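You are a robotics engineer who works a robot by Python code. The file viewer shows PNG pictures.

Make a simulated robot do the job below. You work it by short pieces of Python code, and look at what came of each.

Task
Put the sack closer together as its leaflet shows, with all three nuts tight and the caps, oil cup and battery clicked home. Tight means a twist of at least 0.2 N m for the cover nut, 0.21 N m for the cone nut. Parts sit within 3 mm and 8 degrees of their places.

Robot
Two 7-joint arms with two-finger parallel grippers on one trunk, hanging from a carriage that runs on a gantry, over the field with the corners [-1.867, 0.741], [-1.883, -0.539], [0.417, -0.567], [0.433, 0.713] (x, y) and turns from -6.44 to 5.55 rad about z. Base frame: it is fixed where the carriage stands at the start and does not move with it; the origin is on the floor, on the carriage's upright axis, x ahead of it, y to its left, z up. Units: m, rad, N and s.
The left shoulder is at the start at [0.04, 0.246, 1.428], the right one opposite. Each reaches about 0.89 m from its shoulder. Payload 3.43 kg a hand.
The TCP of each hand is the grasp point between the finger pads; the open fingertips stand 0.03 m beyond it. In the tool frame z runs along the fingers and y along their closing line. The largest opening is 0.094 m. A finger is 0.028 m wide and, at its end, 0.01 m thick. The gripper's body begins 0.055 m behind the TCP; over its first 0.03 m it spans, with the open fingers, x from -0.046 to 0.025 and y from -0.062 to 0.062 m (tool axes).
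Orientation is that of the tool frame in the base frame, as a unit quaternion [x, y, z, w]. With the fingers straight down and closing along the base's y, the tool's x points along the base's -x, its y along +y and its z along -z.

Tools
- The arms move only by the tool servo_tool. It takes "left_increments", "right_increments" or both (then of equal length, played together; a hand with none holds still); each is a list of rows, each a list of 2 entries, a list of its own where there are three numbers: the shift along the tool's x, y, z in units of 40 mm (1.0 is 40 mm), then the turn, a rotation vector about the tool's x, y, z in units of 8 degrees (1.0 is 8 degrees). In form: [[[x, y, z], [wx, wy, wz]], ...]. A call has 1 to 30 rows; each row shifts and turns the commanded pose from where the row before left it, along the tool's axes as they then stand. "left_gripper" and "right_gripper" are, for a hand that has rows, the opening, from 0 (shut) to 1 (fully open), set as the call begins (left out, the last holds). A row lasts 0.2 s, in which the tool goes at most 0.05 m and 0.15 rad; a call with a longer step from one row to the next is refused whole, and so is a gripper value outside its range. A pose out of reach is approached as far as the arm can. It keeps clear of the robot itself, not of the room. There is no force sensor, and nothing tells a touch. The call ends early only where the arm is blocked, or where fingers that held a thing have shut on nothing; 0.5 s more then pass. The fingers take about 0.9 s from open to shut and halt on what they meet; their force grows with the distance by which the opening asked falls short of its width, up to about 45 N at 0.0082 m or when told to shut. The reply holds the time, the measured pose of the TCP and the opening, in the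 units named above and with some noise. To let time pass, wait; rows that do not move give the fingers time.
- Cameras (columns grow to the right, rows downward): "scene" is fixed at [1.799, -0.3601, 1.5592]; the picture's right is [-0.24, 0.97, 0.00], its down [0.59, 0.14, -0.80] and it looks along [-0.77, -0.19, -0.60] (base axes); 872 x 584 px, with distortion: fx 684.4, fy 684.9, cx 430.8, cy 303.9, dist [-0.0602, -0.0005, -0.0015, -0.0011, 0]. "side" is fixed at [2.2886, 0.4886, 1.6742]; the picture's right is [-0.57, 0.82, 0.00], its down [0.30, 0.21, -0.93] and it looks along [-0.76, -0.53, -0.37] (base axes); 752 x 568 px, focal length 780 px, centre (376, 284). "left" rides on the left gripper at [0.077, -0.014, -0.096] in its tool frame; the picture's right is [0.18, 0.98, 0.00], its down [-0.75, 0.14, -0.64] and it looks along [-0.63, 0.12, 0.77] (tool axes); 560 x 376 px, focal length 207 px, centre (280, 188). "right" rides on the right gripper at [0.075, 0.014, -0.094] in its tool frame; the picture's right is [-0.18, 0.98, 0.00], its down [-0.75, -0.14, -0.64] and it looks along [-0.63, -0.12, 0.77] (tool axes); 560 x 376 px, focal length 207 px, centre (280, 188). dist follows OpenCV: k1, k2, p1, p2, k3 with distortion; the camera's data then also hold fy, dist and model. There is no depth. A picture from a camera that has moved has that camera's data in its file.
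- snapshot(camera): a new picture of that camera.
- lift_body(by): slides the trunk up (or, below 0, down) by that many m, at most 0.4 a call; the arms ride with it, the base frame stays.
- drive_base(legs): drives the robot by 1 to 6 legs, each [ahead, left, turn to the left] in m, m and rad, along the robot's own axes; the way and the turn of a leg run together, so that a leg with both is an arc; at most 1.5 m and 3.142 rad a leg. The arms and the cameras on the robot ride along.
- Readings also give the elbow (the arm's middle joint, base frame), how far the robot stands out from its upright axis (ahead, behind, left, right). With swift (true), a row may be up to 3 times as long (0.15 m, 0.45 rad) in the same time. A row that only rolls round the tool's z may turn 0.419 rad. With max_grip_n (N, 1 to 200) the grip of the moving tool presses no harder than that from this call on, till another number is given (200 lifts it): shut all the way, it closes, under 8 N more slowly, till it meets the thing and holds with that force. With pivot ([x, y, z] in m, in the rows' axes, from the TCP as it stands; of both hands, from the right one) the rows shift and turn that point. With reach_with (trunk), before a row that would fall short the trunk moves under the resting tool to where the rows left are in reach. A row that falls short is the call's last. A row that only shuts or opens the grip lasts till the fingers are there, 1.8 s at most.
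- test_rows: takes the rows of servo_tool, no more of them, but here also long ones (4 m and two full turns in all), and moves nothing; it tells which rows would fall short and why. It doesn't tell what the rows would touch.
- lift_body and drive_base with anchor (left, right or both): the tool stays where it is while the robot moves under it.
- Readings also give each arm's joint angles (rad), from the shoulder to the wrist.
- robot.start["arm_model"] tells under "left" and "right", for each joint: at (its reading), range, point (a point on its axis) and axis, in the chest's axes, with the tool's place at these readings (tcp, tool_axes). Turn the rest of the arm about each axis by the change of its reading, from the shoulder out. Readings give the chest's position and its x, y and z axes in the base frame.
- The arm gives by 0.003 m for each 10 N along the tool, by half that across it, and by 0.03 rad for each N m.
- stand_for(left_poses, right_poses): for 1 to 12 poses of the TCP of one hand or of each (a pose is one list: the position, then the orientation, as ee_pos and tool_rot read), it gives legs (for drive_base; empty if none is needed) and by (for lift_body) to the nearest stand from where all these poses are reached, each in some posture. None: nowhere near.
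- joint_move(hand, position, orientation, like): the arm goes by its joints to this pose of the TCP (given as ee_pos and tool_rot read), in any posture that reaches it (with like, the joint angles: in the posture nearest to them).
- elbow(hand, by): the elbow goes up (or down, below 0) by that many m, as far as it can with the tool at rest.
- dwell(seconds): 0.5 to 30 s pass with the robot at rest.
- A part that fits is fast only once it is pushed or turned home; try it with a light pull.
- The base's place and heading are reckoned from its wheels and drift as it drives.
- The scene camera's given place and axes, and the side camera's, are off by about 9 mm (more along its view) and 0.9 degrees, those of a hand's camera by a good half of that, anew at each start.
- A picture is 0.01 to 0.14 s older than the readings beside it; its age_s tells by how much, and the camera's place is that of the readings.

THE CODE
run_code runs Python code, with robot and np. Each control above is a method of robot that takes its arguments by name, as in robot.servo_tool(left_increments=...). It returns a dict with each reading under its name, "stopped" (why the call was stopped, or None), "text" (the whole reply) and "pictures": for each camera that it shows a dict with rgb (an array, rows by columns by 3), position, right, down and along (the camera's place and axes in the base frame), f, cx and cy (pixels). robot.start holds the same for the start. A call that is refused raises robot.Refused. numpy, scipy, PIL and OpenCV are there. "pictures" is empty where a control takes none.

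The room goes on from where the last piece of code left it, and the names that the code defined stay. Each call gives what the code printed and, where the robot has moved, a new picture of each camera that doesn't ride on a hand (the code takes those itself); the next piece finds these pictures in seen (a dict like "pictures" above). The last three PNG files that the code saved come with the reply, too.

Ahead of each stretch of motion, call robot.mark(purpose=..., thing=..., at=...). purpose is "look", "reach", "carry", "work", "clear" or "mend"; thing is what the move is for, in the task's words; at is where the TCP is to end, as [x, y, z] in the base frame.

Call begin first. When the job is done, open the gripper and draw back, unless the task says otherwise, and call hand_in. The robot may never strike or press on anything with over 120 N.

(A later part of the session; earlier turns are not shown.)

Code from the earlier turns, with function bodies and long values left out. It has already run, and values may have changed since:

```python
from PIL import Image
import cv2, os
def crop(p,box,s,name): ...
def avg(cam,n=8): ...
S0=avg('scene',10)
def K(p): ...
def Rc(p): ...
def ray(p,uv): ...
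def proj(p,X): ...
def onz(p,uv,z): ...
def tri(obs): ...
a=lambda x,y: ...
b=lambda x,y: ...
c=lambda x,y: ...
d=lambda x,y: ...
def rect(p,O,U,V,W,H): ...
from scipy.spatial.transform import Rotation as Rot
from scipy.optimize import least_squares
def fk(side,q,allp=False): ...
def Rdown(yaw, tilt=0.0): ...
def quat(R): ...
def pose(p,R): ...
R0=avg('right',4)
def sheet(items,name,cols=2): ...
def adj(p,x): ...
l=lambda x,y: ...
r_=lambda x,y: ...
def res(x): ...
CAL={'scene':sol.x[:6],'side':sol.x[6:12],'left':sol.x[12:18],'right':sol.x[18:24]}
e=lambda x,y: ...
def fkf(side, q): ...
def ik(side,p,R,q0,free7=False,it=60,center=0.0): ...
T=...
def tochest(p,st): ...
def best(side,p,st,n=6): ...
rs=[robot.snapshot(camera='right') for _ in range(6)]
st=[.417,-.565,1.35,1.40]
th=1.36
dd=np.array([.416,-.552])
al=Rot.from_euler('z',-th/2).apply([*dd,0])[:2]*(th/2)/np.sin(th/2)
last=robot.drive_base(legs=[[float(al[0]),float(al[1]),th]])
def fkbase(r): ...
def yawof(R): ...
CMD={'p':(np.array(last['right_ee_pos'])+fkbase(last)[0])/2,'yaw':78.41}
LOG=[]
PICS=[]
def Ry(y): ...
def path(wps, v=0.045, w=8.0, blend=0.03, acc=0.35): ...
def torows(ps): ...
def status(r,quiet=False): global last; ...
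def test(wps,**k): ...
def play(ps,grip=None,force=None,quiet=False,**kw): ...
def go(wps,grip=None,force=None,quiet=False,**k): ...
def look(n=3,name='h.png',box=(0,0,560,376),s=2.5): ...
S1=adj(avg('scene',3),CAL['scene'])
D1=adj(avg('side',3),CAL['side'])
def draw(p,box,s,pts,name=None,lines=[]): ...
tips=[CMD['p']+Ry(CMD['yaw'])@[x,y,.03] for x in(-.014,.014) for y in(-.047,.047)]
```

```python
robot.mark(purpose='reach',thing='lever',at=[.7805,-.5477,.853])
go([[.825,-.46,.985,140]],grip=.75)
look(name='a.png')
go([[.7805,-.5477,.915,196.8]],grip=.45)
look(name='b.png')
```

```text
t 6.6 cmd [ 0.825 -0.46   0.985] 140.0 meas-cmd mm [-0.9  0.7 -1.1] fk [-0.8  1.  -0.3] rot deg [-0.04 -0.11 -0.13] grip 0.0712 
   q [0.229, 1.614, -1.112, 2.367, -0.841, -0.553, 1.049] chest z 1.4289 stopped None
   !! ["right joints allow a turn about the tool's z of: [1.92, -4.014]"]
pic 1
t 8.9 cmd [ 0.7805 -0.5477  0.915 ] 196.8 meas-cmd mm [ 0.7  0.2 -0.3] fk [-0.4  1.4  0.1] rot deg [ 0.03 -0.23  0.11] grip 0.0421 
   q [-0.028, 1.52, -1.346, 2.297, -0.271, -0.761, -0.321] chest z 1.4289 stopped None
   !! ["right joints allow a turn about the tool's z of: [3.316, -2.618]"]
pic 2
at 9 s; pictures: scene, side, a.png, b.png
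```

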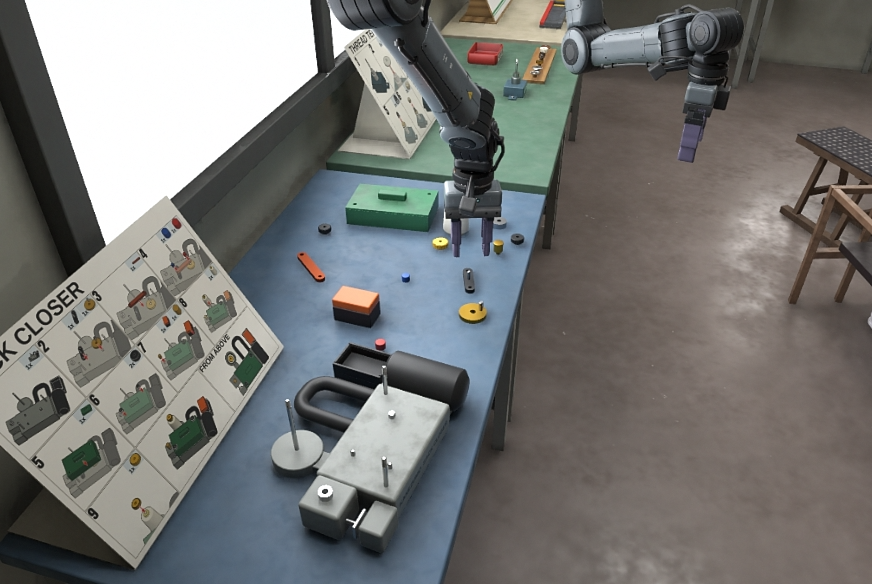

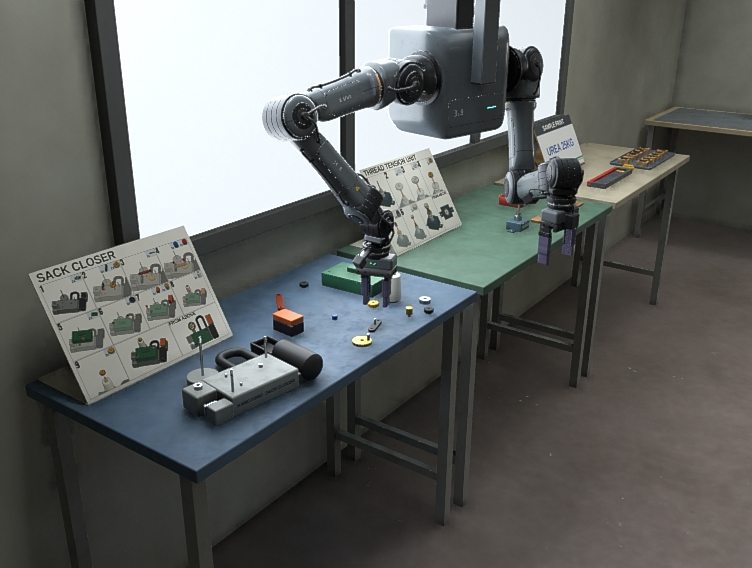

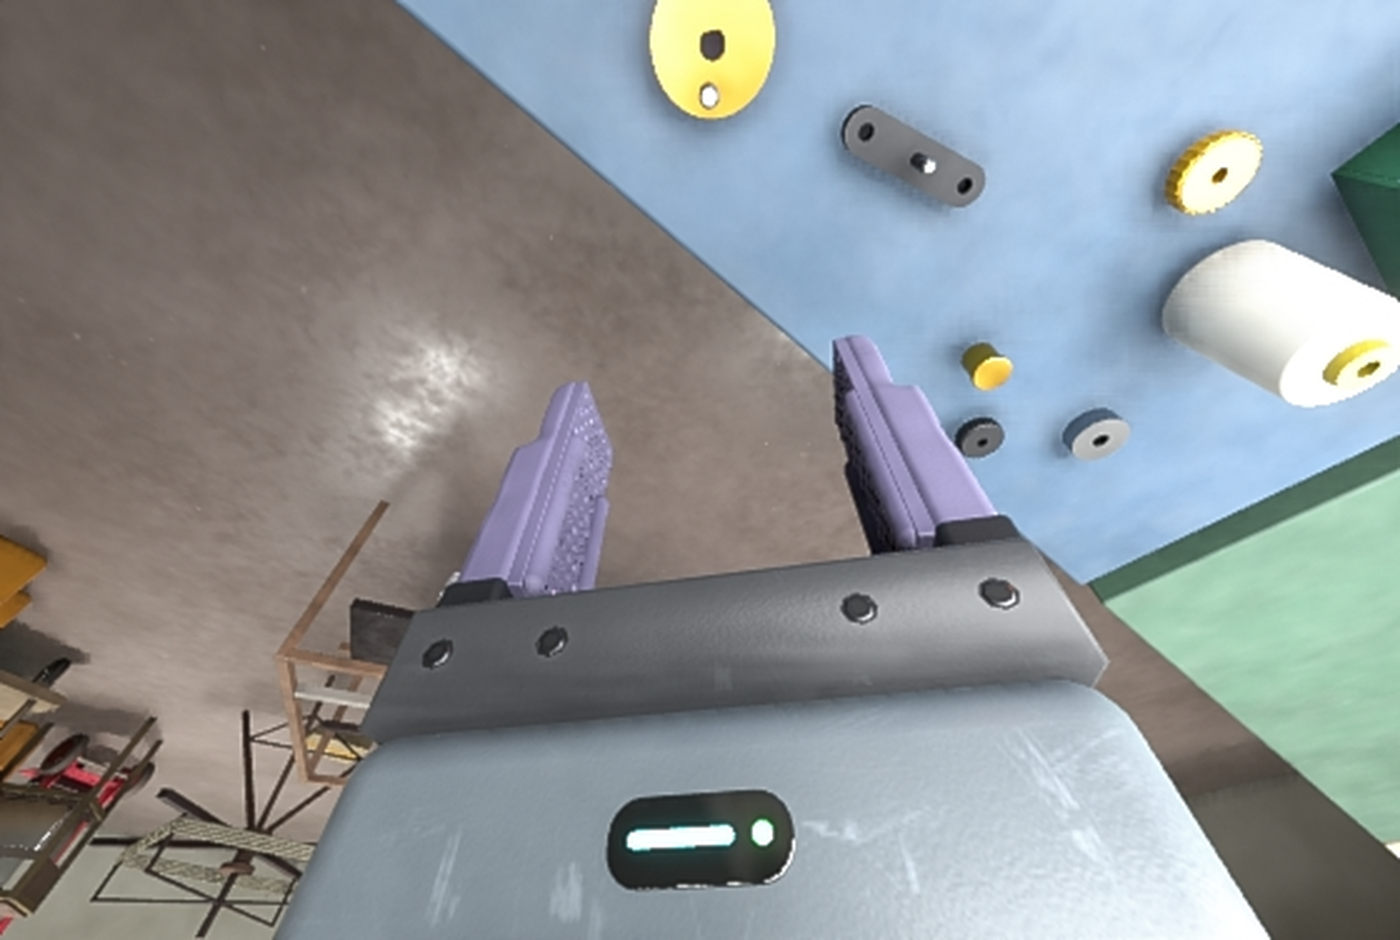

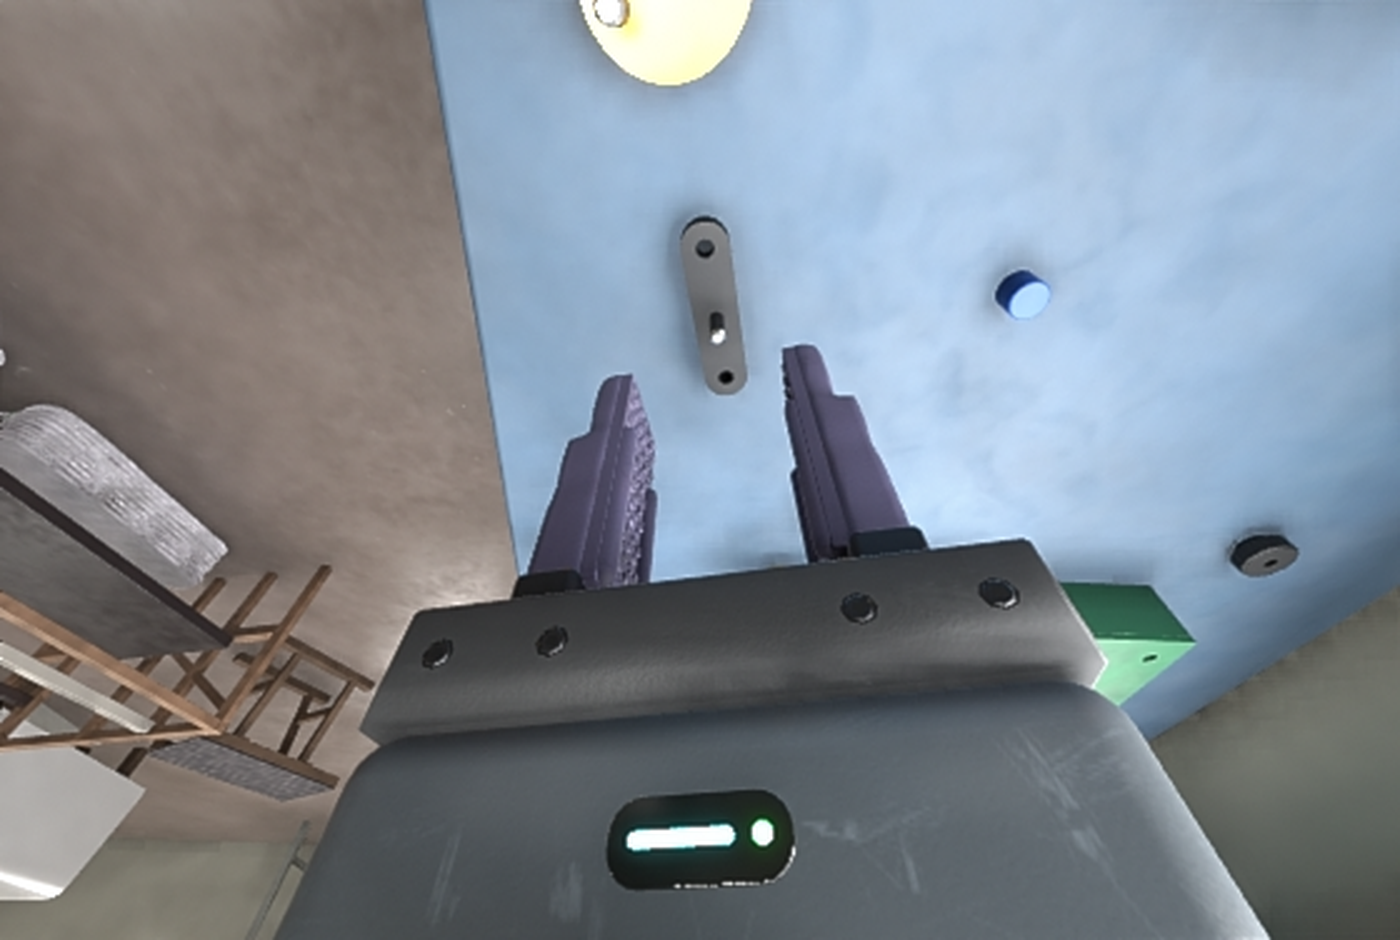

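```python
Ts=[];Rs=[]
for p in PICS:
    g=p['log']; Ts.append(g['Rm'].T@(p['position']-g['pm'])); Rs.append(g['Rm'].T@Rc(p))
Rm0=Rot.from_quat(robot.start['right_tool_rot']).as_matrix();Ts.append(Rm0.T@(R0['position']-robot.start['right_ee_pos']));Rs.append(Rm0.T@Rc(R0))
print(np.array(Ts)); TN=np.mean(Ts,0); RN=Rot.from_matrix(Rs).mean().as_matrix(); print(RN.T)
for p in PICS: print(np.degrees(Rot.from_matrix(Rc(p)@RN.T@Ry(p['log']['yaw']).T).as_rotvec()),np.degrees(Rot.from_matrix(p['log']['Rf']@Ry(p['log']['yaw']).T).as_rotvec()))
HE=np.zeros(6)
def toolcam(p,he=None):
    q=dict(p); q['position']=TN; q['right'],q['down'],q['along']=RN.T
    return adj(q,HE if he is None else he)
def fingerlines(g,w=.014):
    return [np.array([[w,s*g/2,-.02],[w,s*g/2,.03],[-w,s*g/2,.03],[-w,s*g/2,-.02]]) for s in (-1,1)]
ims=[]
for p in PICS:
    g=p['log']['g']; tc=toolcam(p); row=[]
    for s in (-1,1):
        u=proj(tc,[0,s*g/2,.028]).astype(int); box=(u[0]-25,u[1]-30,u[0]+25,u[1]+30); print(box)
        row.append(draw(tc,box,9,[[x,s*g/2,.03] for x in(-.014,.014)]))
    ims.append(np.vstack(row))
Image.fromarray(np.hstack(ims)).save('a.png')
crop(PICS[0],(140,200,470,310),4.5,'b.png')
```

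```text
[[ 0.0752  0.0149 -0.0946]
 [ 0.0755  0.0142 -0.0952]
 [ 0.0741  0.0137 -0.0947]
 [ 0.0745  0.015  -0.0952]]
[[-0.1834  0.983   0.0002]
 [-0.7531 -0.1404 -0.6427]
 [-0.6318 -0.118   0.7661]]
[-0.0014  0.0323  0.0592] [ 0.0887  0.0371 -0.0066]
[-0.0746 -0.1438 -0.1248] [-0.0307 -0.2226 -0.0235]
[ 0.1189 -0.158   0.0765] [ 0.0601 -0.1053  0.188 ]
(np.int64(190), np.int64(138), np.int64(240), np.int64(198))
(np.int64(323), np.int64(117), np.int64(373), np.int64(177))
(np.int64(205), np.int64(136), np.int64(255), np.int64(196))
(np.int64(306), np.int64(119), np.int64(356), np.int64(179))
(np.int64(224), np.int64(132), np.int64(274), np.int64(192))
(np.int64(284), np.int64(123), np.int64(334), np.int64(183))
at 9 s; pictures: a.png, b.png
```

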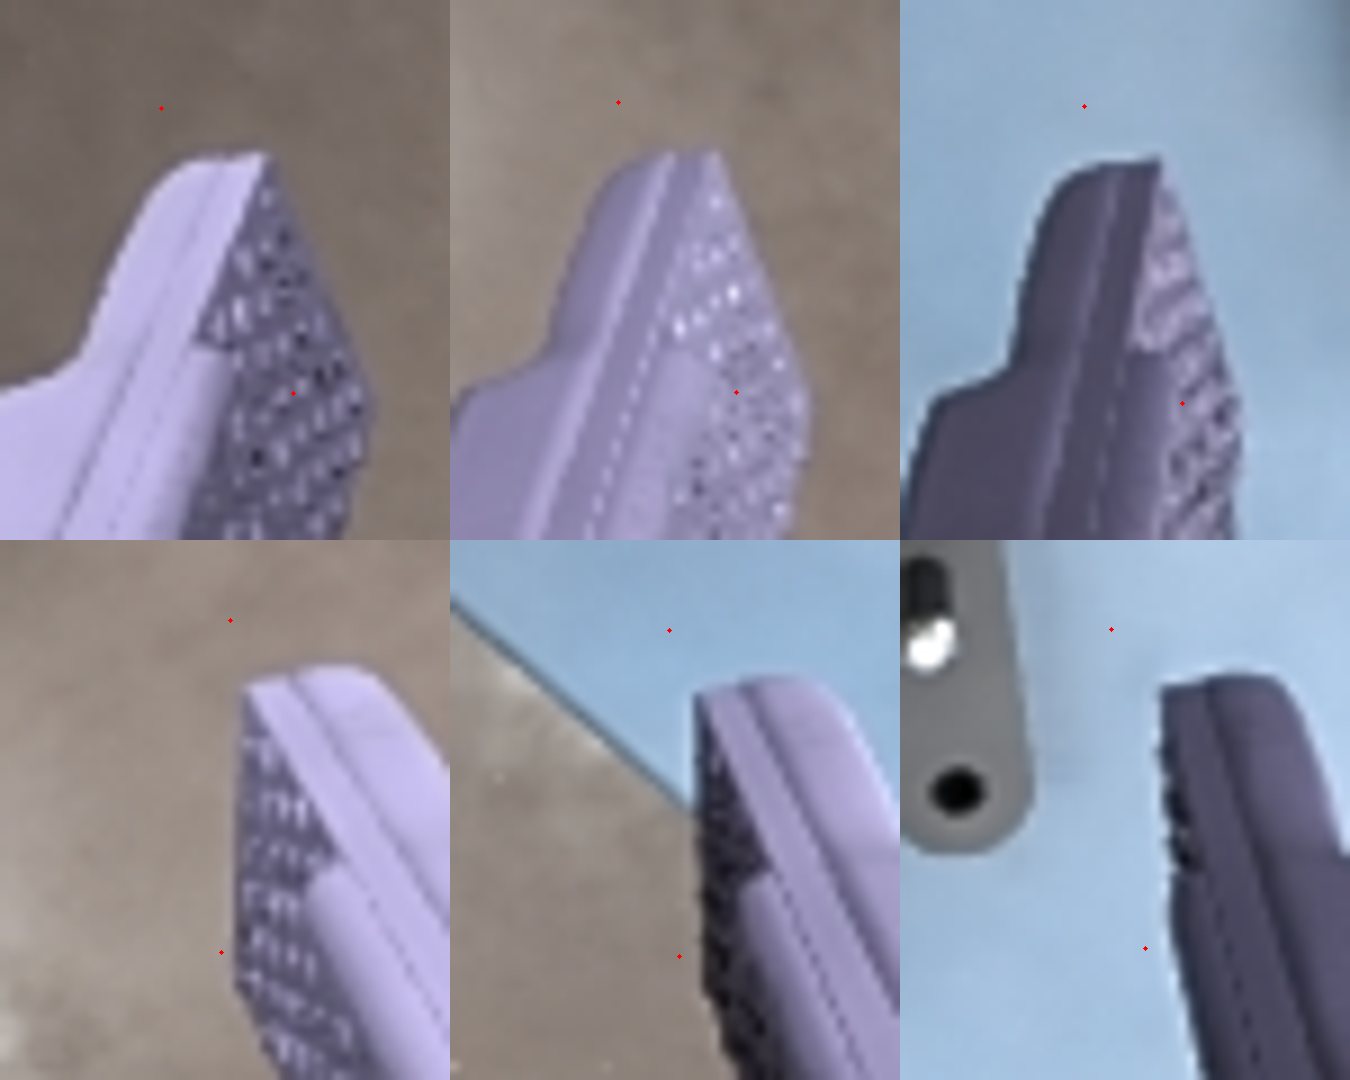

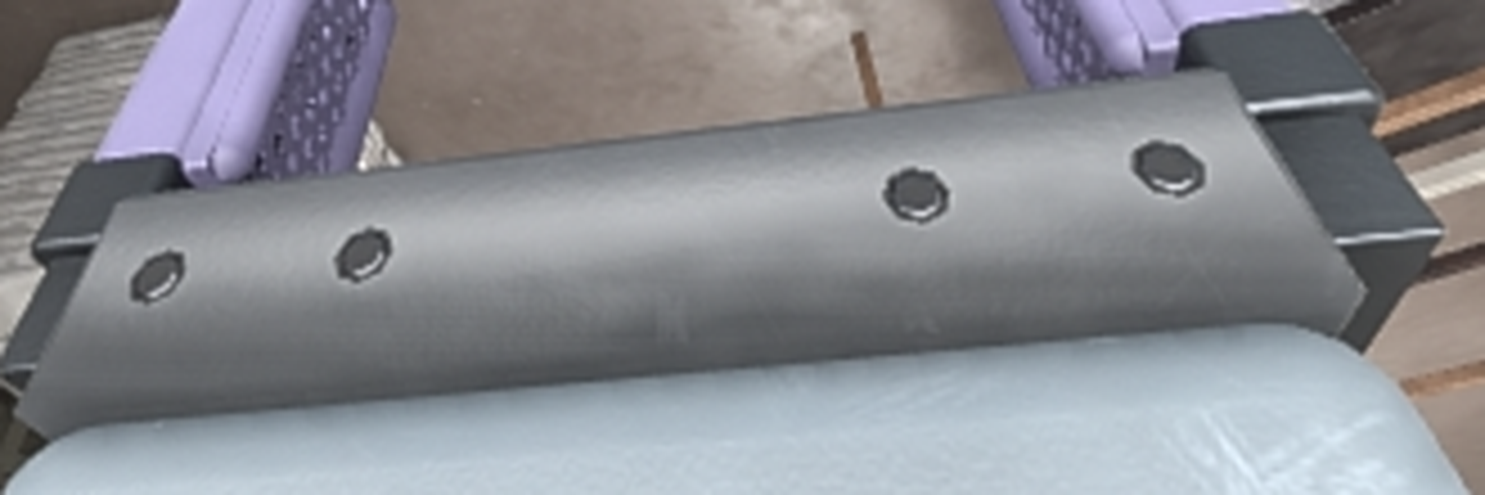

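```python
from scipy.ndimage import map_coordinates,gaussian_filter1d
def toolpose(p):
    g=p['log']; t=(g['pm']+g['pf'])/2
    t=t+.4*(g['cmd']-t) if np.linalg.norm(g['cmd']-t)<.0025 and not p.get('contact') else t
    R=Rot.from_matrix([Rc(p)@RN.T,g['Rf']]).mean().as_matrix()
    return t,R
for p in PICS: p['tp']=toolpose(p); p['dx']=np.zeros(6)
def look(n=3,name='h.png',box=(0,0,560,376),s=2.5,contact=False):
    p=avg('right',n); p['log']=LOG[-1]; p['id']=len(PICS); p['contact']=contact; PICS.append(p); p['tp']=toolpose(p); p['dx']=np.zeros(6)
    if name: crop(p,box,s,name)
    print('pic',p['id']); return p
def tpose(i,dx=None):
    p=PICS[i]; t,R=p['tp']; dx=p['dx'] if dx is None else dx
    return t+dx[:3],cv2.Rodrigues(dx[3:])[0]@R
def wcam(i):
    t,R=tpose(i); q=toolcam(PICS[i]); M=R@Rc(q); q['position']=t+R@q['position']; q['right'],q['down'],q['along']=M.T; return q
def tcam(i): return toolcam(PICS[i])
def sample(cam,X):
    uv=proj(cam,X.reshape(-1,3))-.5; im=cam['rgb'].astype(np.float32)
    return np.stack([map_coordinates(im[...,k],[uv[:,1],uv[:,0]],order=3,mode='nearest') for k in range(3)],-1).reshape(X.shape)
def circ(c,r,n=48,a0=0,a1=360):
    t=np.radians(np.linspace(a0,a1,n)); return np.array(c)+r*np.c_[np.cos(t),np.sin(t),0*t]
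def fitcirc(cam,c,r,band=.0015,a0=0,a1=355,fixr=False,sign=0,wt=None):
    c=np.array(c,float)
    for it in range(3):
        t=np.radians(np.linspace(a0,a1,60)); dr=np.linspace(-band,band,41); U=np.c_[np.cos(t),np.sin(t),0*t]
        I=sample(cam,c+(r+dr)[None,:,None]*U[:,None,:]); G=gaussian_filter1d(I,1.5,axis=1,order=1)
        G=np.linalg.norm(G,axis=2) if (sign==0 and wt is None) else (G@np.array(wt,float) if wt is not None else sign*G.sum(2))
        k=G[:,2:-2].argmax(1)+2; E=(c+(r+dr[k])[:,None]*U)[:,:2]
        f=lambda x:(np.linalg.norm(E-x[:2],axis=1)-(r if fixr else x[2]))/.0002
        s=least_squares(f,[c[0],c[1],r],loss='cauchy'); c[:2]=s.x[:2]; r=r if fixr else s.x[2]; band=max(band*.7,.0009)
    return c,r,np.median(np.abs(f(s.x)))*.2
def top(cam,c,half,z=None,px=450,marks=[],lines=[]):
    # plan view: x to the right, y up, ticks each 5 mm through c
    z=c[2] if z is None else z
    im=rect(cam,np.array([c[0]-half,c[1]+half,z]),np.array([2*half,0,0]),np.array([0,-2*half,0]),px,px).copy(); s=px/(2*half)
    for k in range(-int(half/.005),int(half/.005)+1):
        u=int(px/2+k*.005*s); n=14 if k==0 else 6
        cv2.line(im,(u,0),(u,n),(255,0,255),1);cv2.line(im,(0,u),(n,u),(255,0,255),1)
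    for Ln in [circ(m[0],m[1]) for m in marks]+list(lines):
        Ln=np.array(Ln,float); Ln=cam['position']+(Ln-cam['position'])*((z-cam['position'][2])/(Ln[:,2]-cam['position'][2]))[:,None]
        u=np.c_[(Ln[:,0]-c[0])*s+px/2,-(Ln[:,1]-c[1])*s+px/2]-.5; cv2.polylines(im,[np.round(u*16).astype(np.int32)],False,(0,255,0),1,cv2.LINE_AA,4)
    return im
def save(ims,name,cols=3):
    ims=list(ims); h=max(i.shape[0] for i in ims); w=max(i.shape[1] for i in ims); cols=min(cols,len(ims))
    o=np.zeros((h*((len(ims)+cols-1)//cols),w*cols,3),np.uint8)
    for k,i in enumerate(ims): o[k//cols*h:k//cols*h+i.shape[0],k%cols*w:k%cols*w+i.shape[1]]=i
    Image.fromarray(o).save(name)
OBS={};IMS=[]
def meas(i,name,uv,z,r,show=True,half=None,**k):
    cam=wcam(i); c0=onz(cam,np.array(uv,float),z) if len(uv)==2 else np.array([uv[0],uv[1],z])
    c_,r2,e_=fitcirc(cam,c0,r,**k)
    if name: OBS[(i,name)]=proj(cam,c_)
    print(i,name,c_,'r %.2f e %.2f'%(r2*1e3,e_))
    if show: IMS.append(top(cam,c_,half or max(.008,r*1.6),px=260,marks=[(c_,r2)]))
    return c_
h=lambda x,y:np.array([x,y])/2.5
meas(1,'levA',h(866,131),.827,.003);meas(1,'levB',h(964,185),.827,.003);meas(2,'levA',h(705,248),.827,.003);meas(2,'levB',h(726,377),.827,.003)
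meas(1,'levP',h(929,166),.843,.0025,sign=-1);meas(2,'levP',h(718,336),.843,.0025,sign=-1)
meas(1,'crP',h(709,96),.843,.003,sign=-1);meas(2,'crP',h(608,10),.843,.003,sign=-1)
meas(1,'crH',h(712,45),.827,.0045);meas(1,None,h(712,45),.827,.0225,a0=30,a1=250);meas(2,None,[.8754,-.5207,0],.827,.0225,a0=120,a1=260,band=.004)
save(IMS,'a.png',4);IMS.clear()
```

```text
1 levA [ 0.8009 -0.5386  0.827 ] r 3.07 e 0.07
1 levB [ 0.752  -0.5531  0.827 ] r 3.01 e 0.09
2 levA [ 0.8017 -0.5469  0.827 ] r 3.04 e 0.05
2 levB [ 0.7534 -0.5611  0.827 ] r 2.88 e 0.05
1 levP [ 0.7763 -0.5459  0.843 ] r 2.07 e 0.05
2 levP [ 0.7775 -0.5542  0.843 ] r 1.98 e 0.11
1 crP [ 0.8591 -0.5075  0.843 ] r 2.83 e 0.09
2 crP [ 0.8593 -0.5165  0.843 ] r 2.91 e 0.15
1 crH [ 0.8676 -0.5197  0.827 ] r 4.78 e 0.09
1 None [ 0.8678 -0.5199  0.827 ] r 23.45 e 0.09
2 None [ 0.8796 -0.5233  0.827 ] r 25.15 e 0.77
at 9 s; pictures: a.png
```

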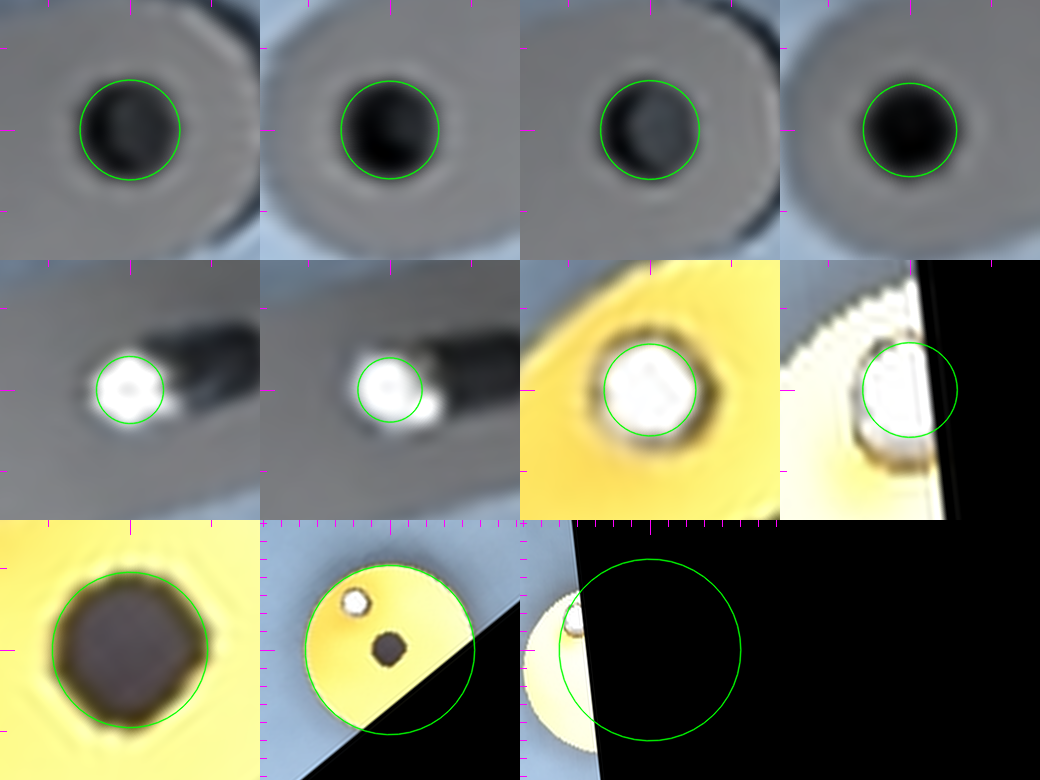

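```python
FING=[(0,1,-1,(190+268/9,138+151/9)),(0,1,1,(323+243/9,117+(685-540)/9)),(1,1,-1,(205+(718-450)/9,136+148/9)),(1,1,1,(306+(693-450)/9,119+(690-540)/9)),
(2,1,-1,(224+(1163-900)/9,132+155/9)),(2,1,1,(284+(1159-900)/9,123+(687-540)/9)),
(0,-1,-1,(190+378/9,138+402/9)),(0,-1,1,(323+232/9,117+(983-540)/9)),(1,-1,-1,(205+(815-450)/9,136+403/9)),(1,-1,1,(306+(699-450)/9,119+(985-540)/9)),(2,-1,-1,(224+(1246-900)/9,132+418/9))]
sc=lambda x,y:(140+x/4.5,200+y/4.5)
SYM=[(sc(158,276),sc(1168,168)),(sc(363,254),sc(917,195)),(sc(116,199),sc(1227,69)),(sc(14,410),sc(1367,289))]
def pj(Rcam,tc,X,f=207.2):
    Y=(X-tc)@Rcam; return np.array([280+f*Y[0]/Y[2],188+f*Y[1]/Y[2]])
WP={}; TOBS={}; CONS=[]
def ba(verbose=True,sp=.0004,sr=.0012,fixhe=False):
    global HE,FP
    from collections import Counter
    cnt=Counter(n for i,n in OBS); nm=[n for n in cnt if cnt[n]>1]; ids=sorted({i for i,n in OBS if n in nm})
    X0=np.array([tri([(wcam(i),u) for (i,m),u in OBS.items() if m==n])[0] for n in nm])
    O=[(ids.index(i),nm.index(n),u,i) for (i,n),u in OBS.items() if n in nm]
    x0=np.r_[HE,.0125,0,.03,0,0,0,[.025,.04,-.065,.025,.02,-.065,.025,.05,-.055,.025,.05,-.075],np.zeros(6*len(ids)),X0.ravel()]; o=24+6*len(ids)
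    def f(x):
        Rk=RN@cv2.Rodrigues(x[3:6])[0]; tk=TN+RN@x[:3]; r=[]
        X=x[o:].reshape(-1,3); cs=[]
        for k,i in enumerate(ids):
            t,R=tpose(i,x[24+6*k:30+6*k]); cs.append((R@Rk,t+R@tk))
        for k,j,u,i in O: r.append((pj(*cs[k],X[j])-u)/.25)
        for i,sx,sy,u in FING: r.append((pj(Rk,tk,np.array([sx*x[6],sy*(PICS[i]['log']['g']/2+x[7]+x[9+i]),x[8]]))-u)/(.3 if sx>0 else np.array([.3,.7])))
        for k,(u,v) in enumerate(SYM):
            P_=x[12+3*k:15+3*k]; r+=[(pj(Rk,tk,P_*[1,-1,1])-u)/.3,(pj(Rk,tk,P_)-v)/.3,[(P_[0]-.025)/.003]]
        r+=[x[:3]/.004,x[3:6]/.008,[x[7]/.001,(x[8]-.03)/.0005],x[9:12]/.00015]
        for k,i in enumerate(ids): r+=[x[24+6*k:27+6*k]/sp,x[27+6*k:30+6*k]/sr]
        Dn=dict(zip(nm,X))
        for cfun in CONS:
            try: r.append(np.atleast_1d(cfun(Dn)))
            except KeyError: pass
        return np.concatenate(r)
    s=least_squares(f,x0,x_scale=.001); s=least_squares(f,s.x,x_scale=.001,loss='soft_l1',f_scale=1.5,max_nfev=15); x=s.x
    sd=np.sqrt(np.diag(np.linalg.pinv(s.jac.T@s.jac)))
    HE=x[:6].copy();FP=x[6:9]
    for k,i in enumerate(ids): PICS[i]['dx']=x[24+6*k:30+6*k].copy()
    for j,n in enumerate(nm): WP[n]=x[o+3*j:o+3*j+3].copy()
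    print('cost',round(s.cost,1),'dof',len(s.fun)-len(x),'HE',np.round(HE*1e3,2),'sd',np.round(sd[:6]*1e3,2),'finger',np.round(FP*1e3,2))
    for j,n in enumerate(nm):
        if verbose is True or n in verbose: print(' ',n,WP[n],np.round(sd[o+3*j:o+3*j+3]*1e3,2),[(i,round(float(np.linalg.norm(s.fun[2*m:2*m+2])*.25),2)) for m,(k,jj,u,i) in enumerate(O) if jj==j])
    return s
del OBS[(2,'crP')]
CONS.append(lambda D_:(D_['levA'][2]-D_['levB'][2])/.0001)
s=ba(); print(s.x[12:24].reshape(4,3)); print(np.round(s.fun,1))
```

```text
cost 8.0 dof 33 HE [ -5.11  -2.41 -11.98  -8.54   2.52   0.18] sd [0.43 0.88 1.32 5.53 2.72 1.23] finger [13.74  0.16 30.04]
  levA [ 0.8075 -0.5418  0.8296] [2.21 0.56 7.09] [(1, 0.04), (2, 0.04)]
  levB [ 0.7574 -0.5566  0.8296] [3.82 0.98 7.09] [(1, 0.07), (2, 0.08)]
  levP [ 0.7817 -0.5495  0.8443] [3.53 0.87 7.72] [(1, 0.01), (2, 0.01)]
[[ 0.0242  0.0387 -0.0626]
 [ 0.0244  0.0213 -0.0627]
 [ 0.0233  0.047  -0.0537]
 [ 0.0236  0.0466 -0.0722]]
[ 0.2 -0.  -0.2  0.2 -0.1 -0.1  0.3  0.  -0.   0.   0.   0.   0.1  0.   0.1 -0.1 -0.4 -0.5  0.4  0.7  0.8 -0.2 -0.8 -0.   0.2  0.7  0.2 -0.7 -0.3  0.5  0.3
 -0.6 -0.1  0.2 -0.1 -0.2  0.   0.2 -0.3 -0.  -0.  -0.   0.  -0.2 -0.   0.2 -0.1 -0.1 -0.6 -0.   0.2 -0.  -0.2 -0.5 -1.3 -0.6 -3.  -1.1  0.3  0.   0.2  0.1
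 -0.1 -0.9  1.2 -0.1  0.3 -0.   0.1  0.  -0.1  0.1 -0.3  0.  -0.1 -0.   0.1 -0. ]
at 9 s; pictures: none, as the robot has not moved
```

```python
import inspect
BA_SRC=None
def ba(verbose=True,sp=.0004,sr=.0012,sf=1e-5):
    global HE,FP
    from collections import Counter
    cnt=Counter(n for i,n in OBS); nm=[n for n in cnt if cnt[n]>1]; ids=sorted({i for i,n in OBS if n in nm})
    X0=np.array([tri([(wcam(i),u) for (i,m),u in OBS.items() if m==n])[0] for n in nm])
    O=[(ids.index(i),nm.index(n),u,i) for (i,n),u in OBS.items() if n in nm]
    Ok=np.array([o_[0] for o_ in O]);Oj=np.array([o_[1] for o_ in O]);Ou=np.array([o_[2] for o_ in O])
    x0=np.r_[HE,.014,0,.03,0,0,0,[.025,.04,-.065,.025,.02,-.065,.025,.05,-.055,.025,.05,-.075],np.zeros(6*len(ids)),X0.ravel(),0]; o=24+6*len(ids)
    T0=np.array([PICS[i]['tp'][0] for i in ids]);RR=np.array([PICS[i]['tp'][1] for i in ids])
    def f(x):
        Rk=RN@cv2.Rodrigues(x[3:6])[0]; tk=TN+RN@x[:3]; ff=207.2*(1+x[-1])
        X=x[o:-1].reshape(-1,3); dx=x[24:o].reshape(-1,6); R=Rot.from_rotvec(dx[:,3:]).as_matrix()@RR
        Y=np.einsum('ni,nij->nj',X[Oj]-(T0+dx[:,:3]+R@tk)[Ok],(R@Rk)[Ok])
        r=[((np.array([280,188])+ff*Y[:,:2]/Y[:,2:]-Ou)/.25).ravel()]
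        for i,sx,sy,u in FING: r.append((pj(Rk,tk,np.array([sx*x[6],sy*(PICS[i]['log']['g']/2+x[7]+(x[9+i] if i<3 else 0)),x[8]]),ff)-u)/(.3 if sx>0 else np.array([.3,.7])))
        for k,(u,v) in enumerate(SYM):
            P_=x[12+3*k:15+3*k]; r+=[(pj(Rk,tk,P_*[1,-1,1],ff)-u)/.3,(pj(Rk,tk,P_,ff)-v)/.3,[(P_[0]-.0245)/.002]]
        r+=[x[:3]/[.004,.004,.012],x[3:6]/.008,[(x[6]-.0138)/.0003,x[7]/.0005,(x[8]-.03)/.0004,(x[20]+.055)/.001,x[-1]/sf],x[9:12]/.00015,(dx[:,:3]/sp).ravel(),(dx[:,3:]/sr).ravel()]
        Dn=dict(zip(nm,X))
        for cfun in CONS:
            try: r.append(np.atleast_1d(cfun(Dn)))
            except KeyError: pass
        return np.concatenate(r)
    s=least_squares(f,x0,x_scale=.001,max_nfev=12); s=least_squares(f,s.x,x_scale=.001,loss='soft_l1',f_scale=1.5,max_nfev=10); x=s.x
    sd=np.sqrt(np.diag(np.linalg.pinv(s.jac.T@s.jac)))
    HE=x[:6].copy();FP=x[6:9]
    for k,i in enumerate(ids): PICS[i]['dx']=x[24+6*k:30+6*k].copy()
    for j,n in enumerate(nm): WP[n]=x[o+3*j:o+3*j+3].copy()
    print('cost',round(s.cost,1),'dof',len(s.fun)-len(x),'HE',np.round(HE*1e3,2),'sd',np.round(sd[:6]*1e3,2),'finger',np.round(FP*1e3,2),'f',round(x[-1],4),round(sd[-1],4))
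    for j,n in enumerate(nm):
        if verbose is True or n in verbose: print(' ',n,WP[n],np.round(sd[o+3*j:o+3*j+3]*1e3,2),[(i,round(float(np.linalg.norm(s.fun[2*m:2*m+2])*.25),2)) for m,(k,jj,u,i) in enumerate(O) if jj==j])
    return s
ba(sf=.05); ba()
cL=(WP['levA']+WP['levB'])/2; yL=180+np.degrees(np.arctan2(*(WP['levA']-WP['levB'])[1::-1])); print(cL,yL)
go([[cL[0],cL[1],.872,yL]],grip=.4,v=.025)
look(name='a.png')
```

```text
cost 5.9 dof 35 HE [ -5.2   -2.27 -13.53  -8.76   2.81   0.03] sd [0.35 0.83 2.91 5.32 2.31 1.34] finger [13.8   0.29 29.91] f 0.0053 0.0153
  levA [ 0.8078 -0.5417  0.8308] [2.28 0.63 7.28] [(1, 0.03), (2, 0.03)]
  levB [ 0.758  -0.5565  0.8308] [3.94 1.08 7.28] [(1, 0.06), (2, 0.07)]
  levP [ 0.7822 -0.5494  0.8454] [3.6  0.91 7.83] [(1, 0.03), (2, 0.03)]
cost 6.0 dof 35 HE [ -5.2   -2.35 -12.61  -9.23   2.89   0.22] sd [0.34 0.81 1.09 5.2  2.28 1.22] finger [13.78  0.26 29.9 ] f 0.0 0.0
  levA [ 0.8077 -0.5418  0.8303] [2.19 0.57 7.04] [(1, 0.03), (2, 0.03)]
  levB [ 0.7576 -0.5567  0.8303] [3.81 0.99 7.04] [(1, 0.07), (2, 0.09)]
  levP [ 0.7819 -0.5495  0.845 ] [3.53 0.87 7.69] [(1, 0.02), (2, 0.02)]
[ 0.7827 -0.5492  0.8303] 196.5346839035436
t 10.1 cmd [ 0.7827 -0.5492  0.872 ] 196.5 meas-cmd mm [ 0.1 -0.5 -0.2] fk [-0.2  0.3  0.9] rot deg [ 0.02 -0.11 -0.1 ] grip 0.038 
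   q [-0.047, 1.419, -1.358, 2.162, -0.218, -0.735, -0.374] chest z 1.4289 stopped None
   !! ["right joints allow a turn about the tool's z of: [3.316, -2.618]"]
pic 3
at 10 s; pictures: scene, side, a.png
```

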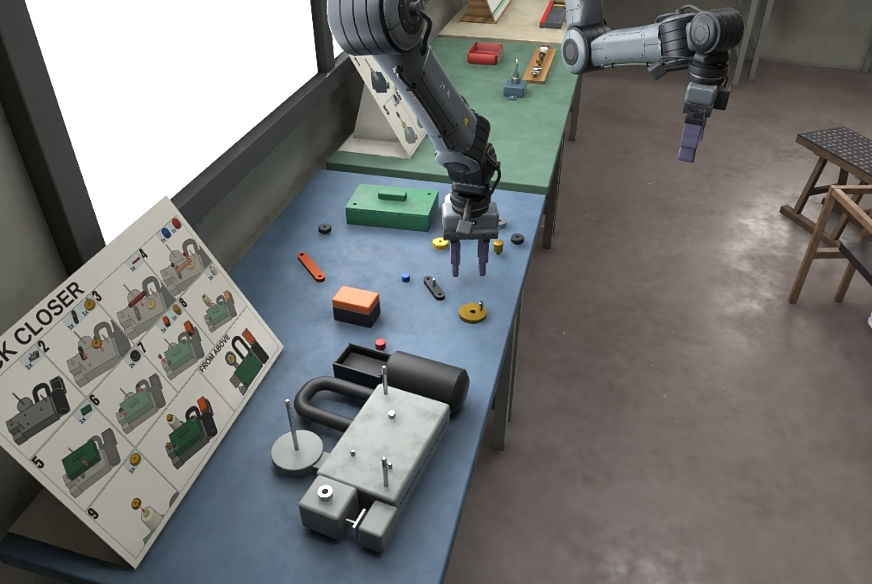

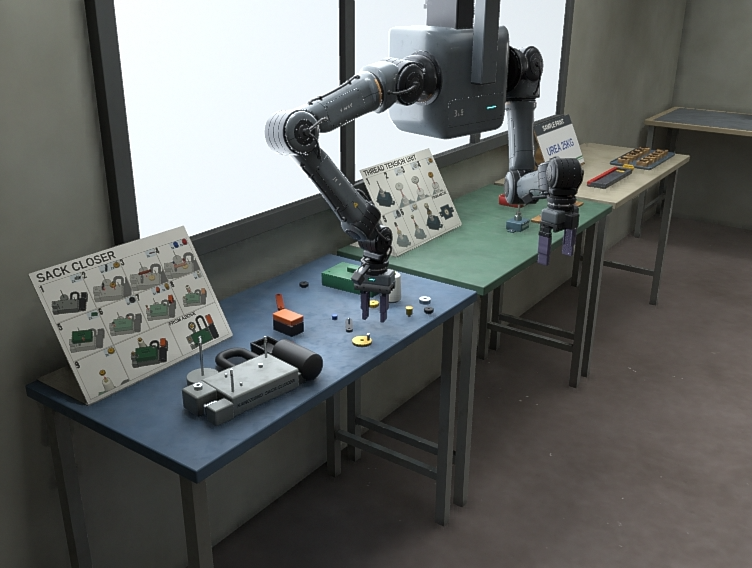

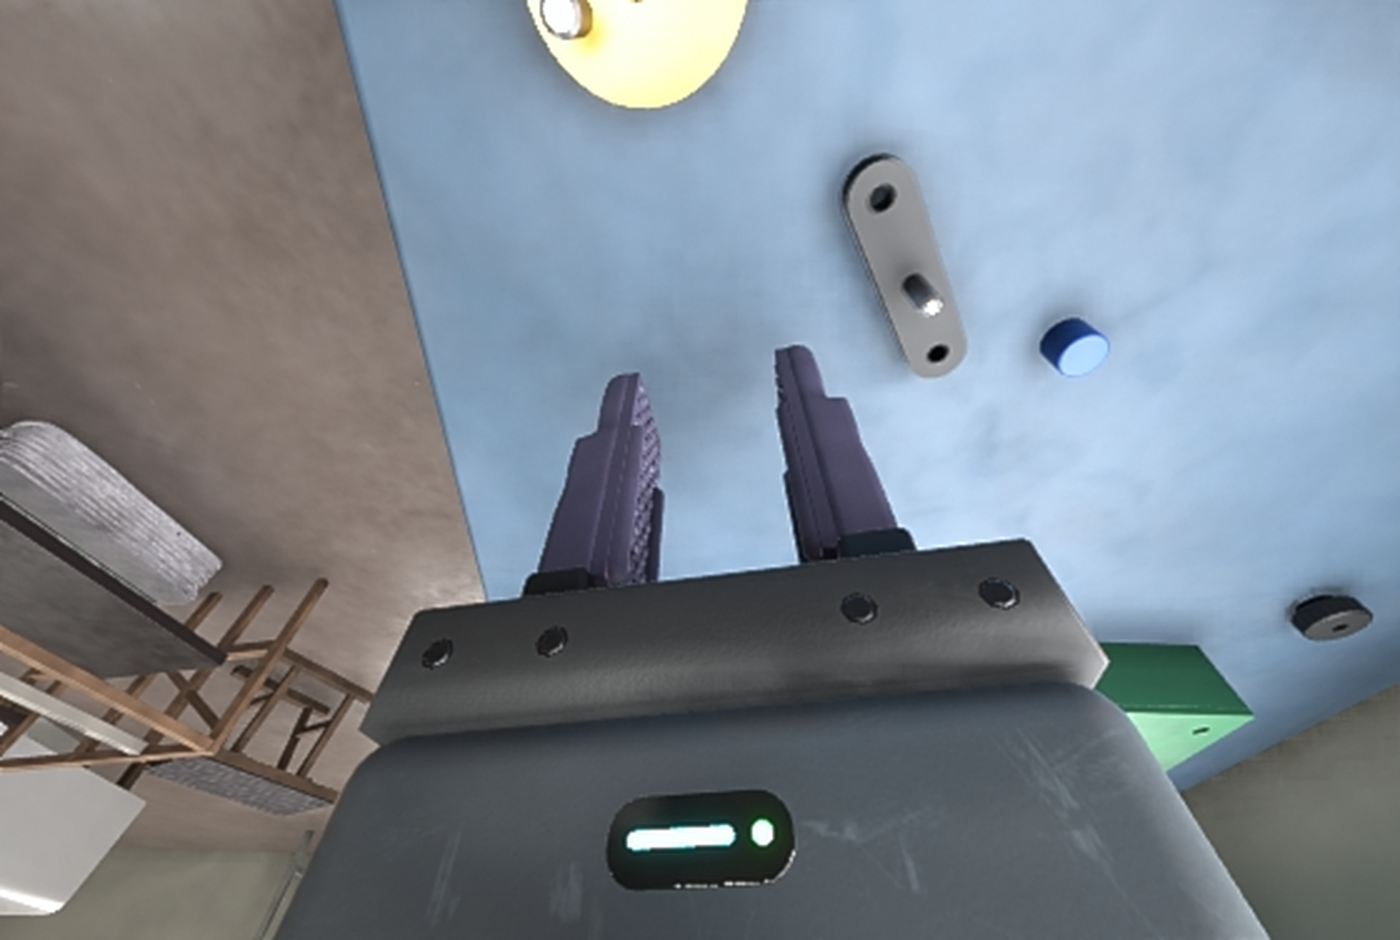

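```python
def scene(n=4): return adj(avg('scene',n),CAL['scene'])
def side(n=4): return adj(avg('side',n),CAL['side'])
S2=scene()
save([draw(S0,(285,175,545,365),2.6,[]),draw(S2,(285,175,545,365),2.6,[])],'b.png')
meas(3,'levA2',h(881,197),.827,.003);meas(3,'levB2',h(937,353),.827,.003)
meas(2,'blue',h(1026,299),.833,.008,wt=[-1,-1,0]);meas(3,'blue',h(1083,354),.833,.008,wt=[-1,-1,0])
meas(2,'nutL',h(1271,563),.834,.013);meas(3,'nutL',h(1340,627),.834,.013)
meas(3,'crP',h(558,15),.843,.003,sign=-1,a0=60,a1=300)
c1=meas(1,'crO',h(712,45),.827,.024,a0=30,a1=220)
meas(2,'crO',c1,.827,.024,a0=105,a1=265,band=.003,fixr=True);meas(3,'crO',c1,.827,.024,a0=105,a1=265,band=.003,fixr=True)
meas(2,'covh1',h(1149,658),.862,.0035,sign=1);meas(3,'covh1',h(1201,731),.862,.0035,sign=1)
save(IMS,'a.png',4);IMS.clear()
```

```text
3 levA2 [ 0.8393 -0.5869  0.827 ] r 3.22 e 0.09
3 levB2 [ 0.7976 -0.619   0.827 ] r 3.02 e 0.09
2 blue [ 0.8025 -0.6616  0.833 ] r 7.71 e 0.43
3 blue [ 0.8043 -0.66    0.833 ] r 6.58 e 0.05
2 nutL [ 0.6786 -0.8704  0.834 ] r 13.49 e 0.38
3 nutL [ 0.6809 -0.8654  0.834 ] r 13.48 e 0.35
3 crP [ 0.8675 -0.5096  0.843 ] r 3.57 e 0.13
1 crO [ 0.876  -0.5227  0.827 ] r 24.26 e 0.09
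2 crO [ 0.8756 -0.5229  0.827 ] r 24.00 e 0.07
3 crO [ 0.876  -0.5218  0.827 ] r 24.00 e 0.07
2 covh1 [ 0.6213 -0.8211  0.862 ] r 3.45 e 0.14
3 covh1 [ 0.6262 -0.8144  0.862 ] r 3.54 e 0.20
at 10 s; pictures: b.png, a.png
```

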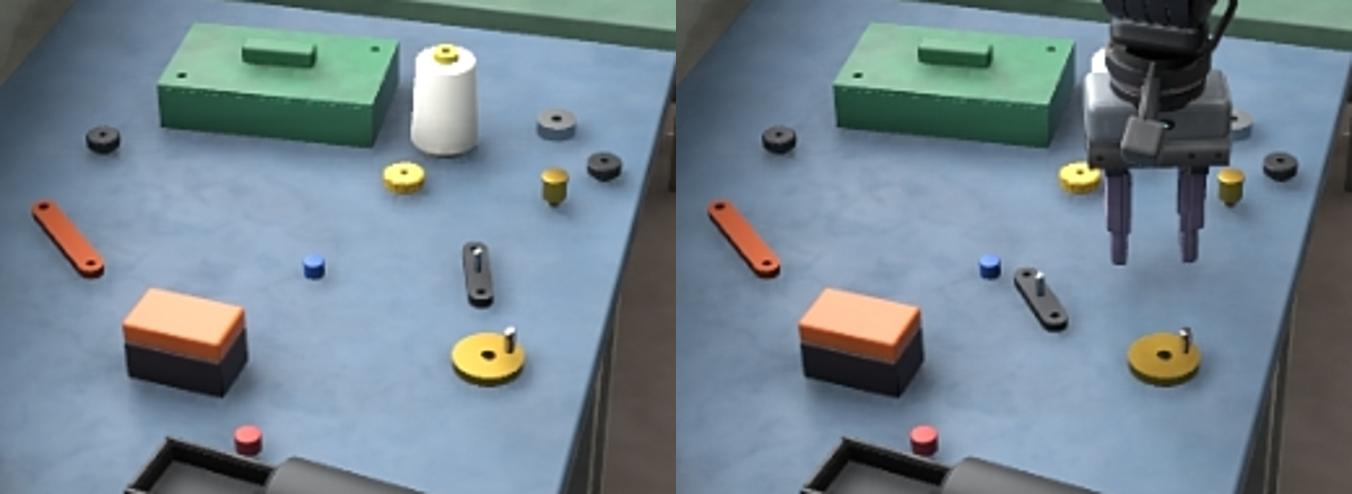

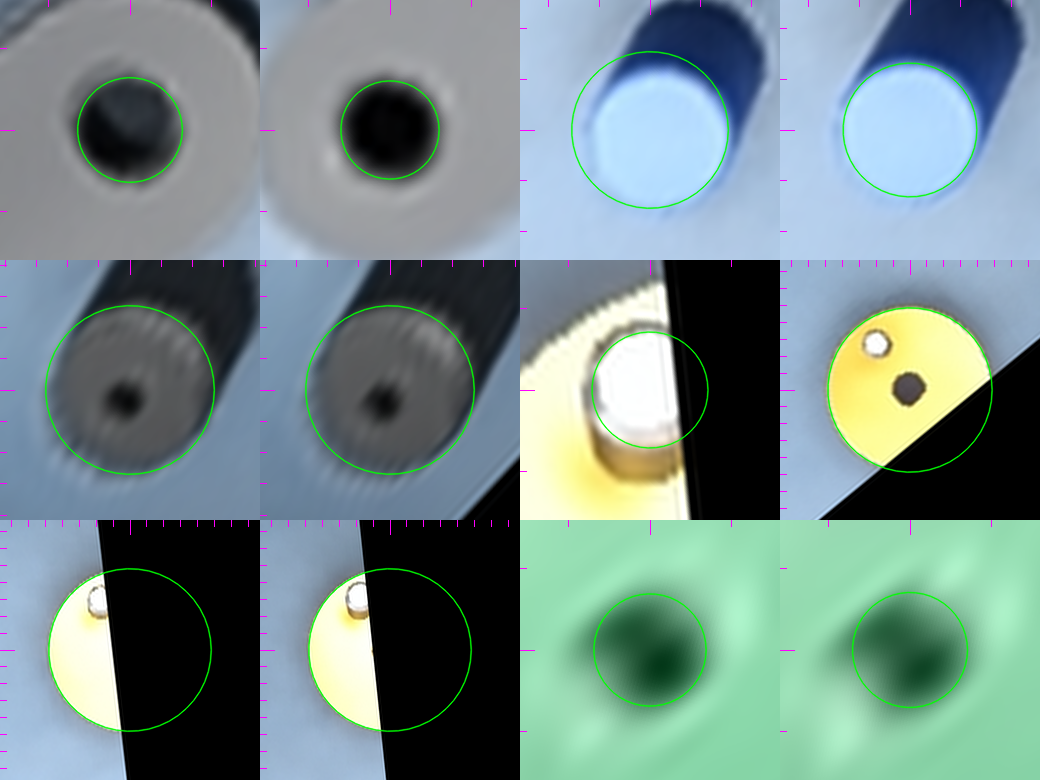

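```python
meas(2,'blue',h(1026,299),.833,.0065,wt=[-1,-1,0],band=.001);meas(3,'blue',h(1083,354),.833,.0065,wt=[-1,-1,0],band=.001)
meas(2,'nutL',h(1271,563),.834,.003,sign=1);meas(3,'nutL',h(1340,627),.834,.003,sign=1)
del OBS[(3,'crP')]; IMS.clear()
meas(2,'crO',c1,.827,.0243,a0=105,a1=265,band=.002,fixr=True,show=False);meas(3,'crO',c1,.827,.0243,a0=105,a1=265,band=.002,fixr=True,show=False)
CONS.append(lambda D_:(D_['levA2'][2]-D_['levB2'][2])/.0001)
CONS.append(lambda D_:[(D_['levA2'][2]-D_['levA'][2])/.0001,(np.linalg.norm(D_['levA2']-D_['levB2'])-np.linalg.norm(D_['levA']-D_['levB']))/.00005])
ba()
z=WP['levA'][2]; A_=onz(wcam(3),OBS[(3,'levA2')],z);B_=onz(wcam(3),OBS[(3,'levB2')],z)
cL=(A_+B_)/2; yL=180+np.degrees(np.arctan2(*(A_-B_)[1::-1])); print(cL,yL,np.linalg.norm(A_-B_))
robot.mark(purpose='reach',thing='lever',at=[float(cL[0]),float(cL[1]),.852])
go([[.795,-.568,.886,204],[cL[0],cL[1],.884,yL],[cL[0],cL[1],.868,yL]],v=.025,blend=.015)
look(name='a.png')
```

```text
2 blue [ 0.8035 -0.6624  0.833 ] r 6.66 e 0.11
3 blue [ 0.8043 -0.66    0.833 ] r 6.58 e 0.05
2 nutL [ 0.6779 -0.8721  0.834 ] r 2.75 e 0.13
3 nutL [ 0.6797 -0.8674  0.834 ] r 2.80 e 0.20
2 crO [ 0.876  -0.5228  0.827 ] r 24.30 e 0.09
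3 crO [ 0.8764 -0.5218  0.827 ] r 24.30 e 0.10
cost 8.6 dof 41 HE [ -5.14  -2.26 -12.24  -8.5    2.53   0.16] sd [0.34 0.69 1.04 4.3  2.29 1.13] finger [13.74  0.18 29.88] f 0.0 0.0
  levA [ 0.8081 -0.5414  0.8318] [1.85 0.5  5.94] [(1, 0.04), (2, 0.03)]
  levB [ 0.7586 -0.5561  0.8318] [3.17 0.85 5.94] [(1, 0.12), (2, 0.14)]
  levP [ 0.7826 -0.5491  0.8464] [3.01 0.76 6.62] [(1, 0.06), (2, 0.06)]
  blue [ 0.8008 -0.6672  0.8252] [1.49 2.9  3.74] [(2, 0.13), (3, 0.11)]
  nutL [ 0.671  -0.8834  0.827 ] [4.46 7.9  4.01] [(2, 0.07), (3, 0.06)]
  crO [ 0.876  -0.5225  0.8278] [0.54 0.42 4.2 ] [(1, 0.06), (2, 0.14), (3, 0.09)]
  covh1 [ 0.6081 -0.8358  0.8531] [5.66 6.61 3.44] [(2, 0.01), (3, 0.01)]
[ 0.8199 -0.6013  0.8318] 217.65461863009534 0.05078812039095704
t 11.8 cmd [ 0.8199 -0.6013  0.868 ] 217.7 meas-cmd mm [-0.5  0.6  5.7] fk [0.2 0.5 6.6] rot deg [-0.47 -0.4   0.27] grip 0.0376 
   q [-0.133, 1.513, -1.438, 2.122, -0.009, -0.616, -0.864] chest z 1.4292 stopped None
   !! ["right joints allow a turn about the tool's z of: [3.84, -2.094]"]
pic 4
at 12 s; pictures: scene, side, a.png
```

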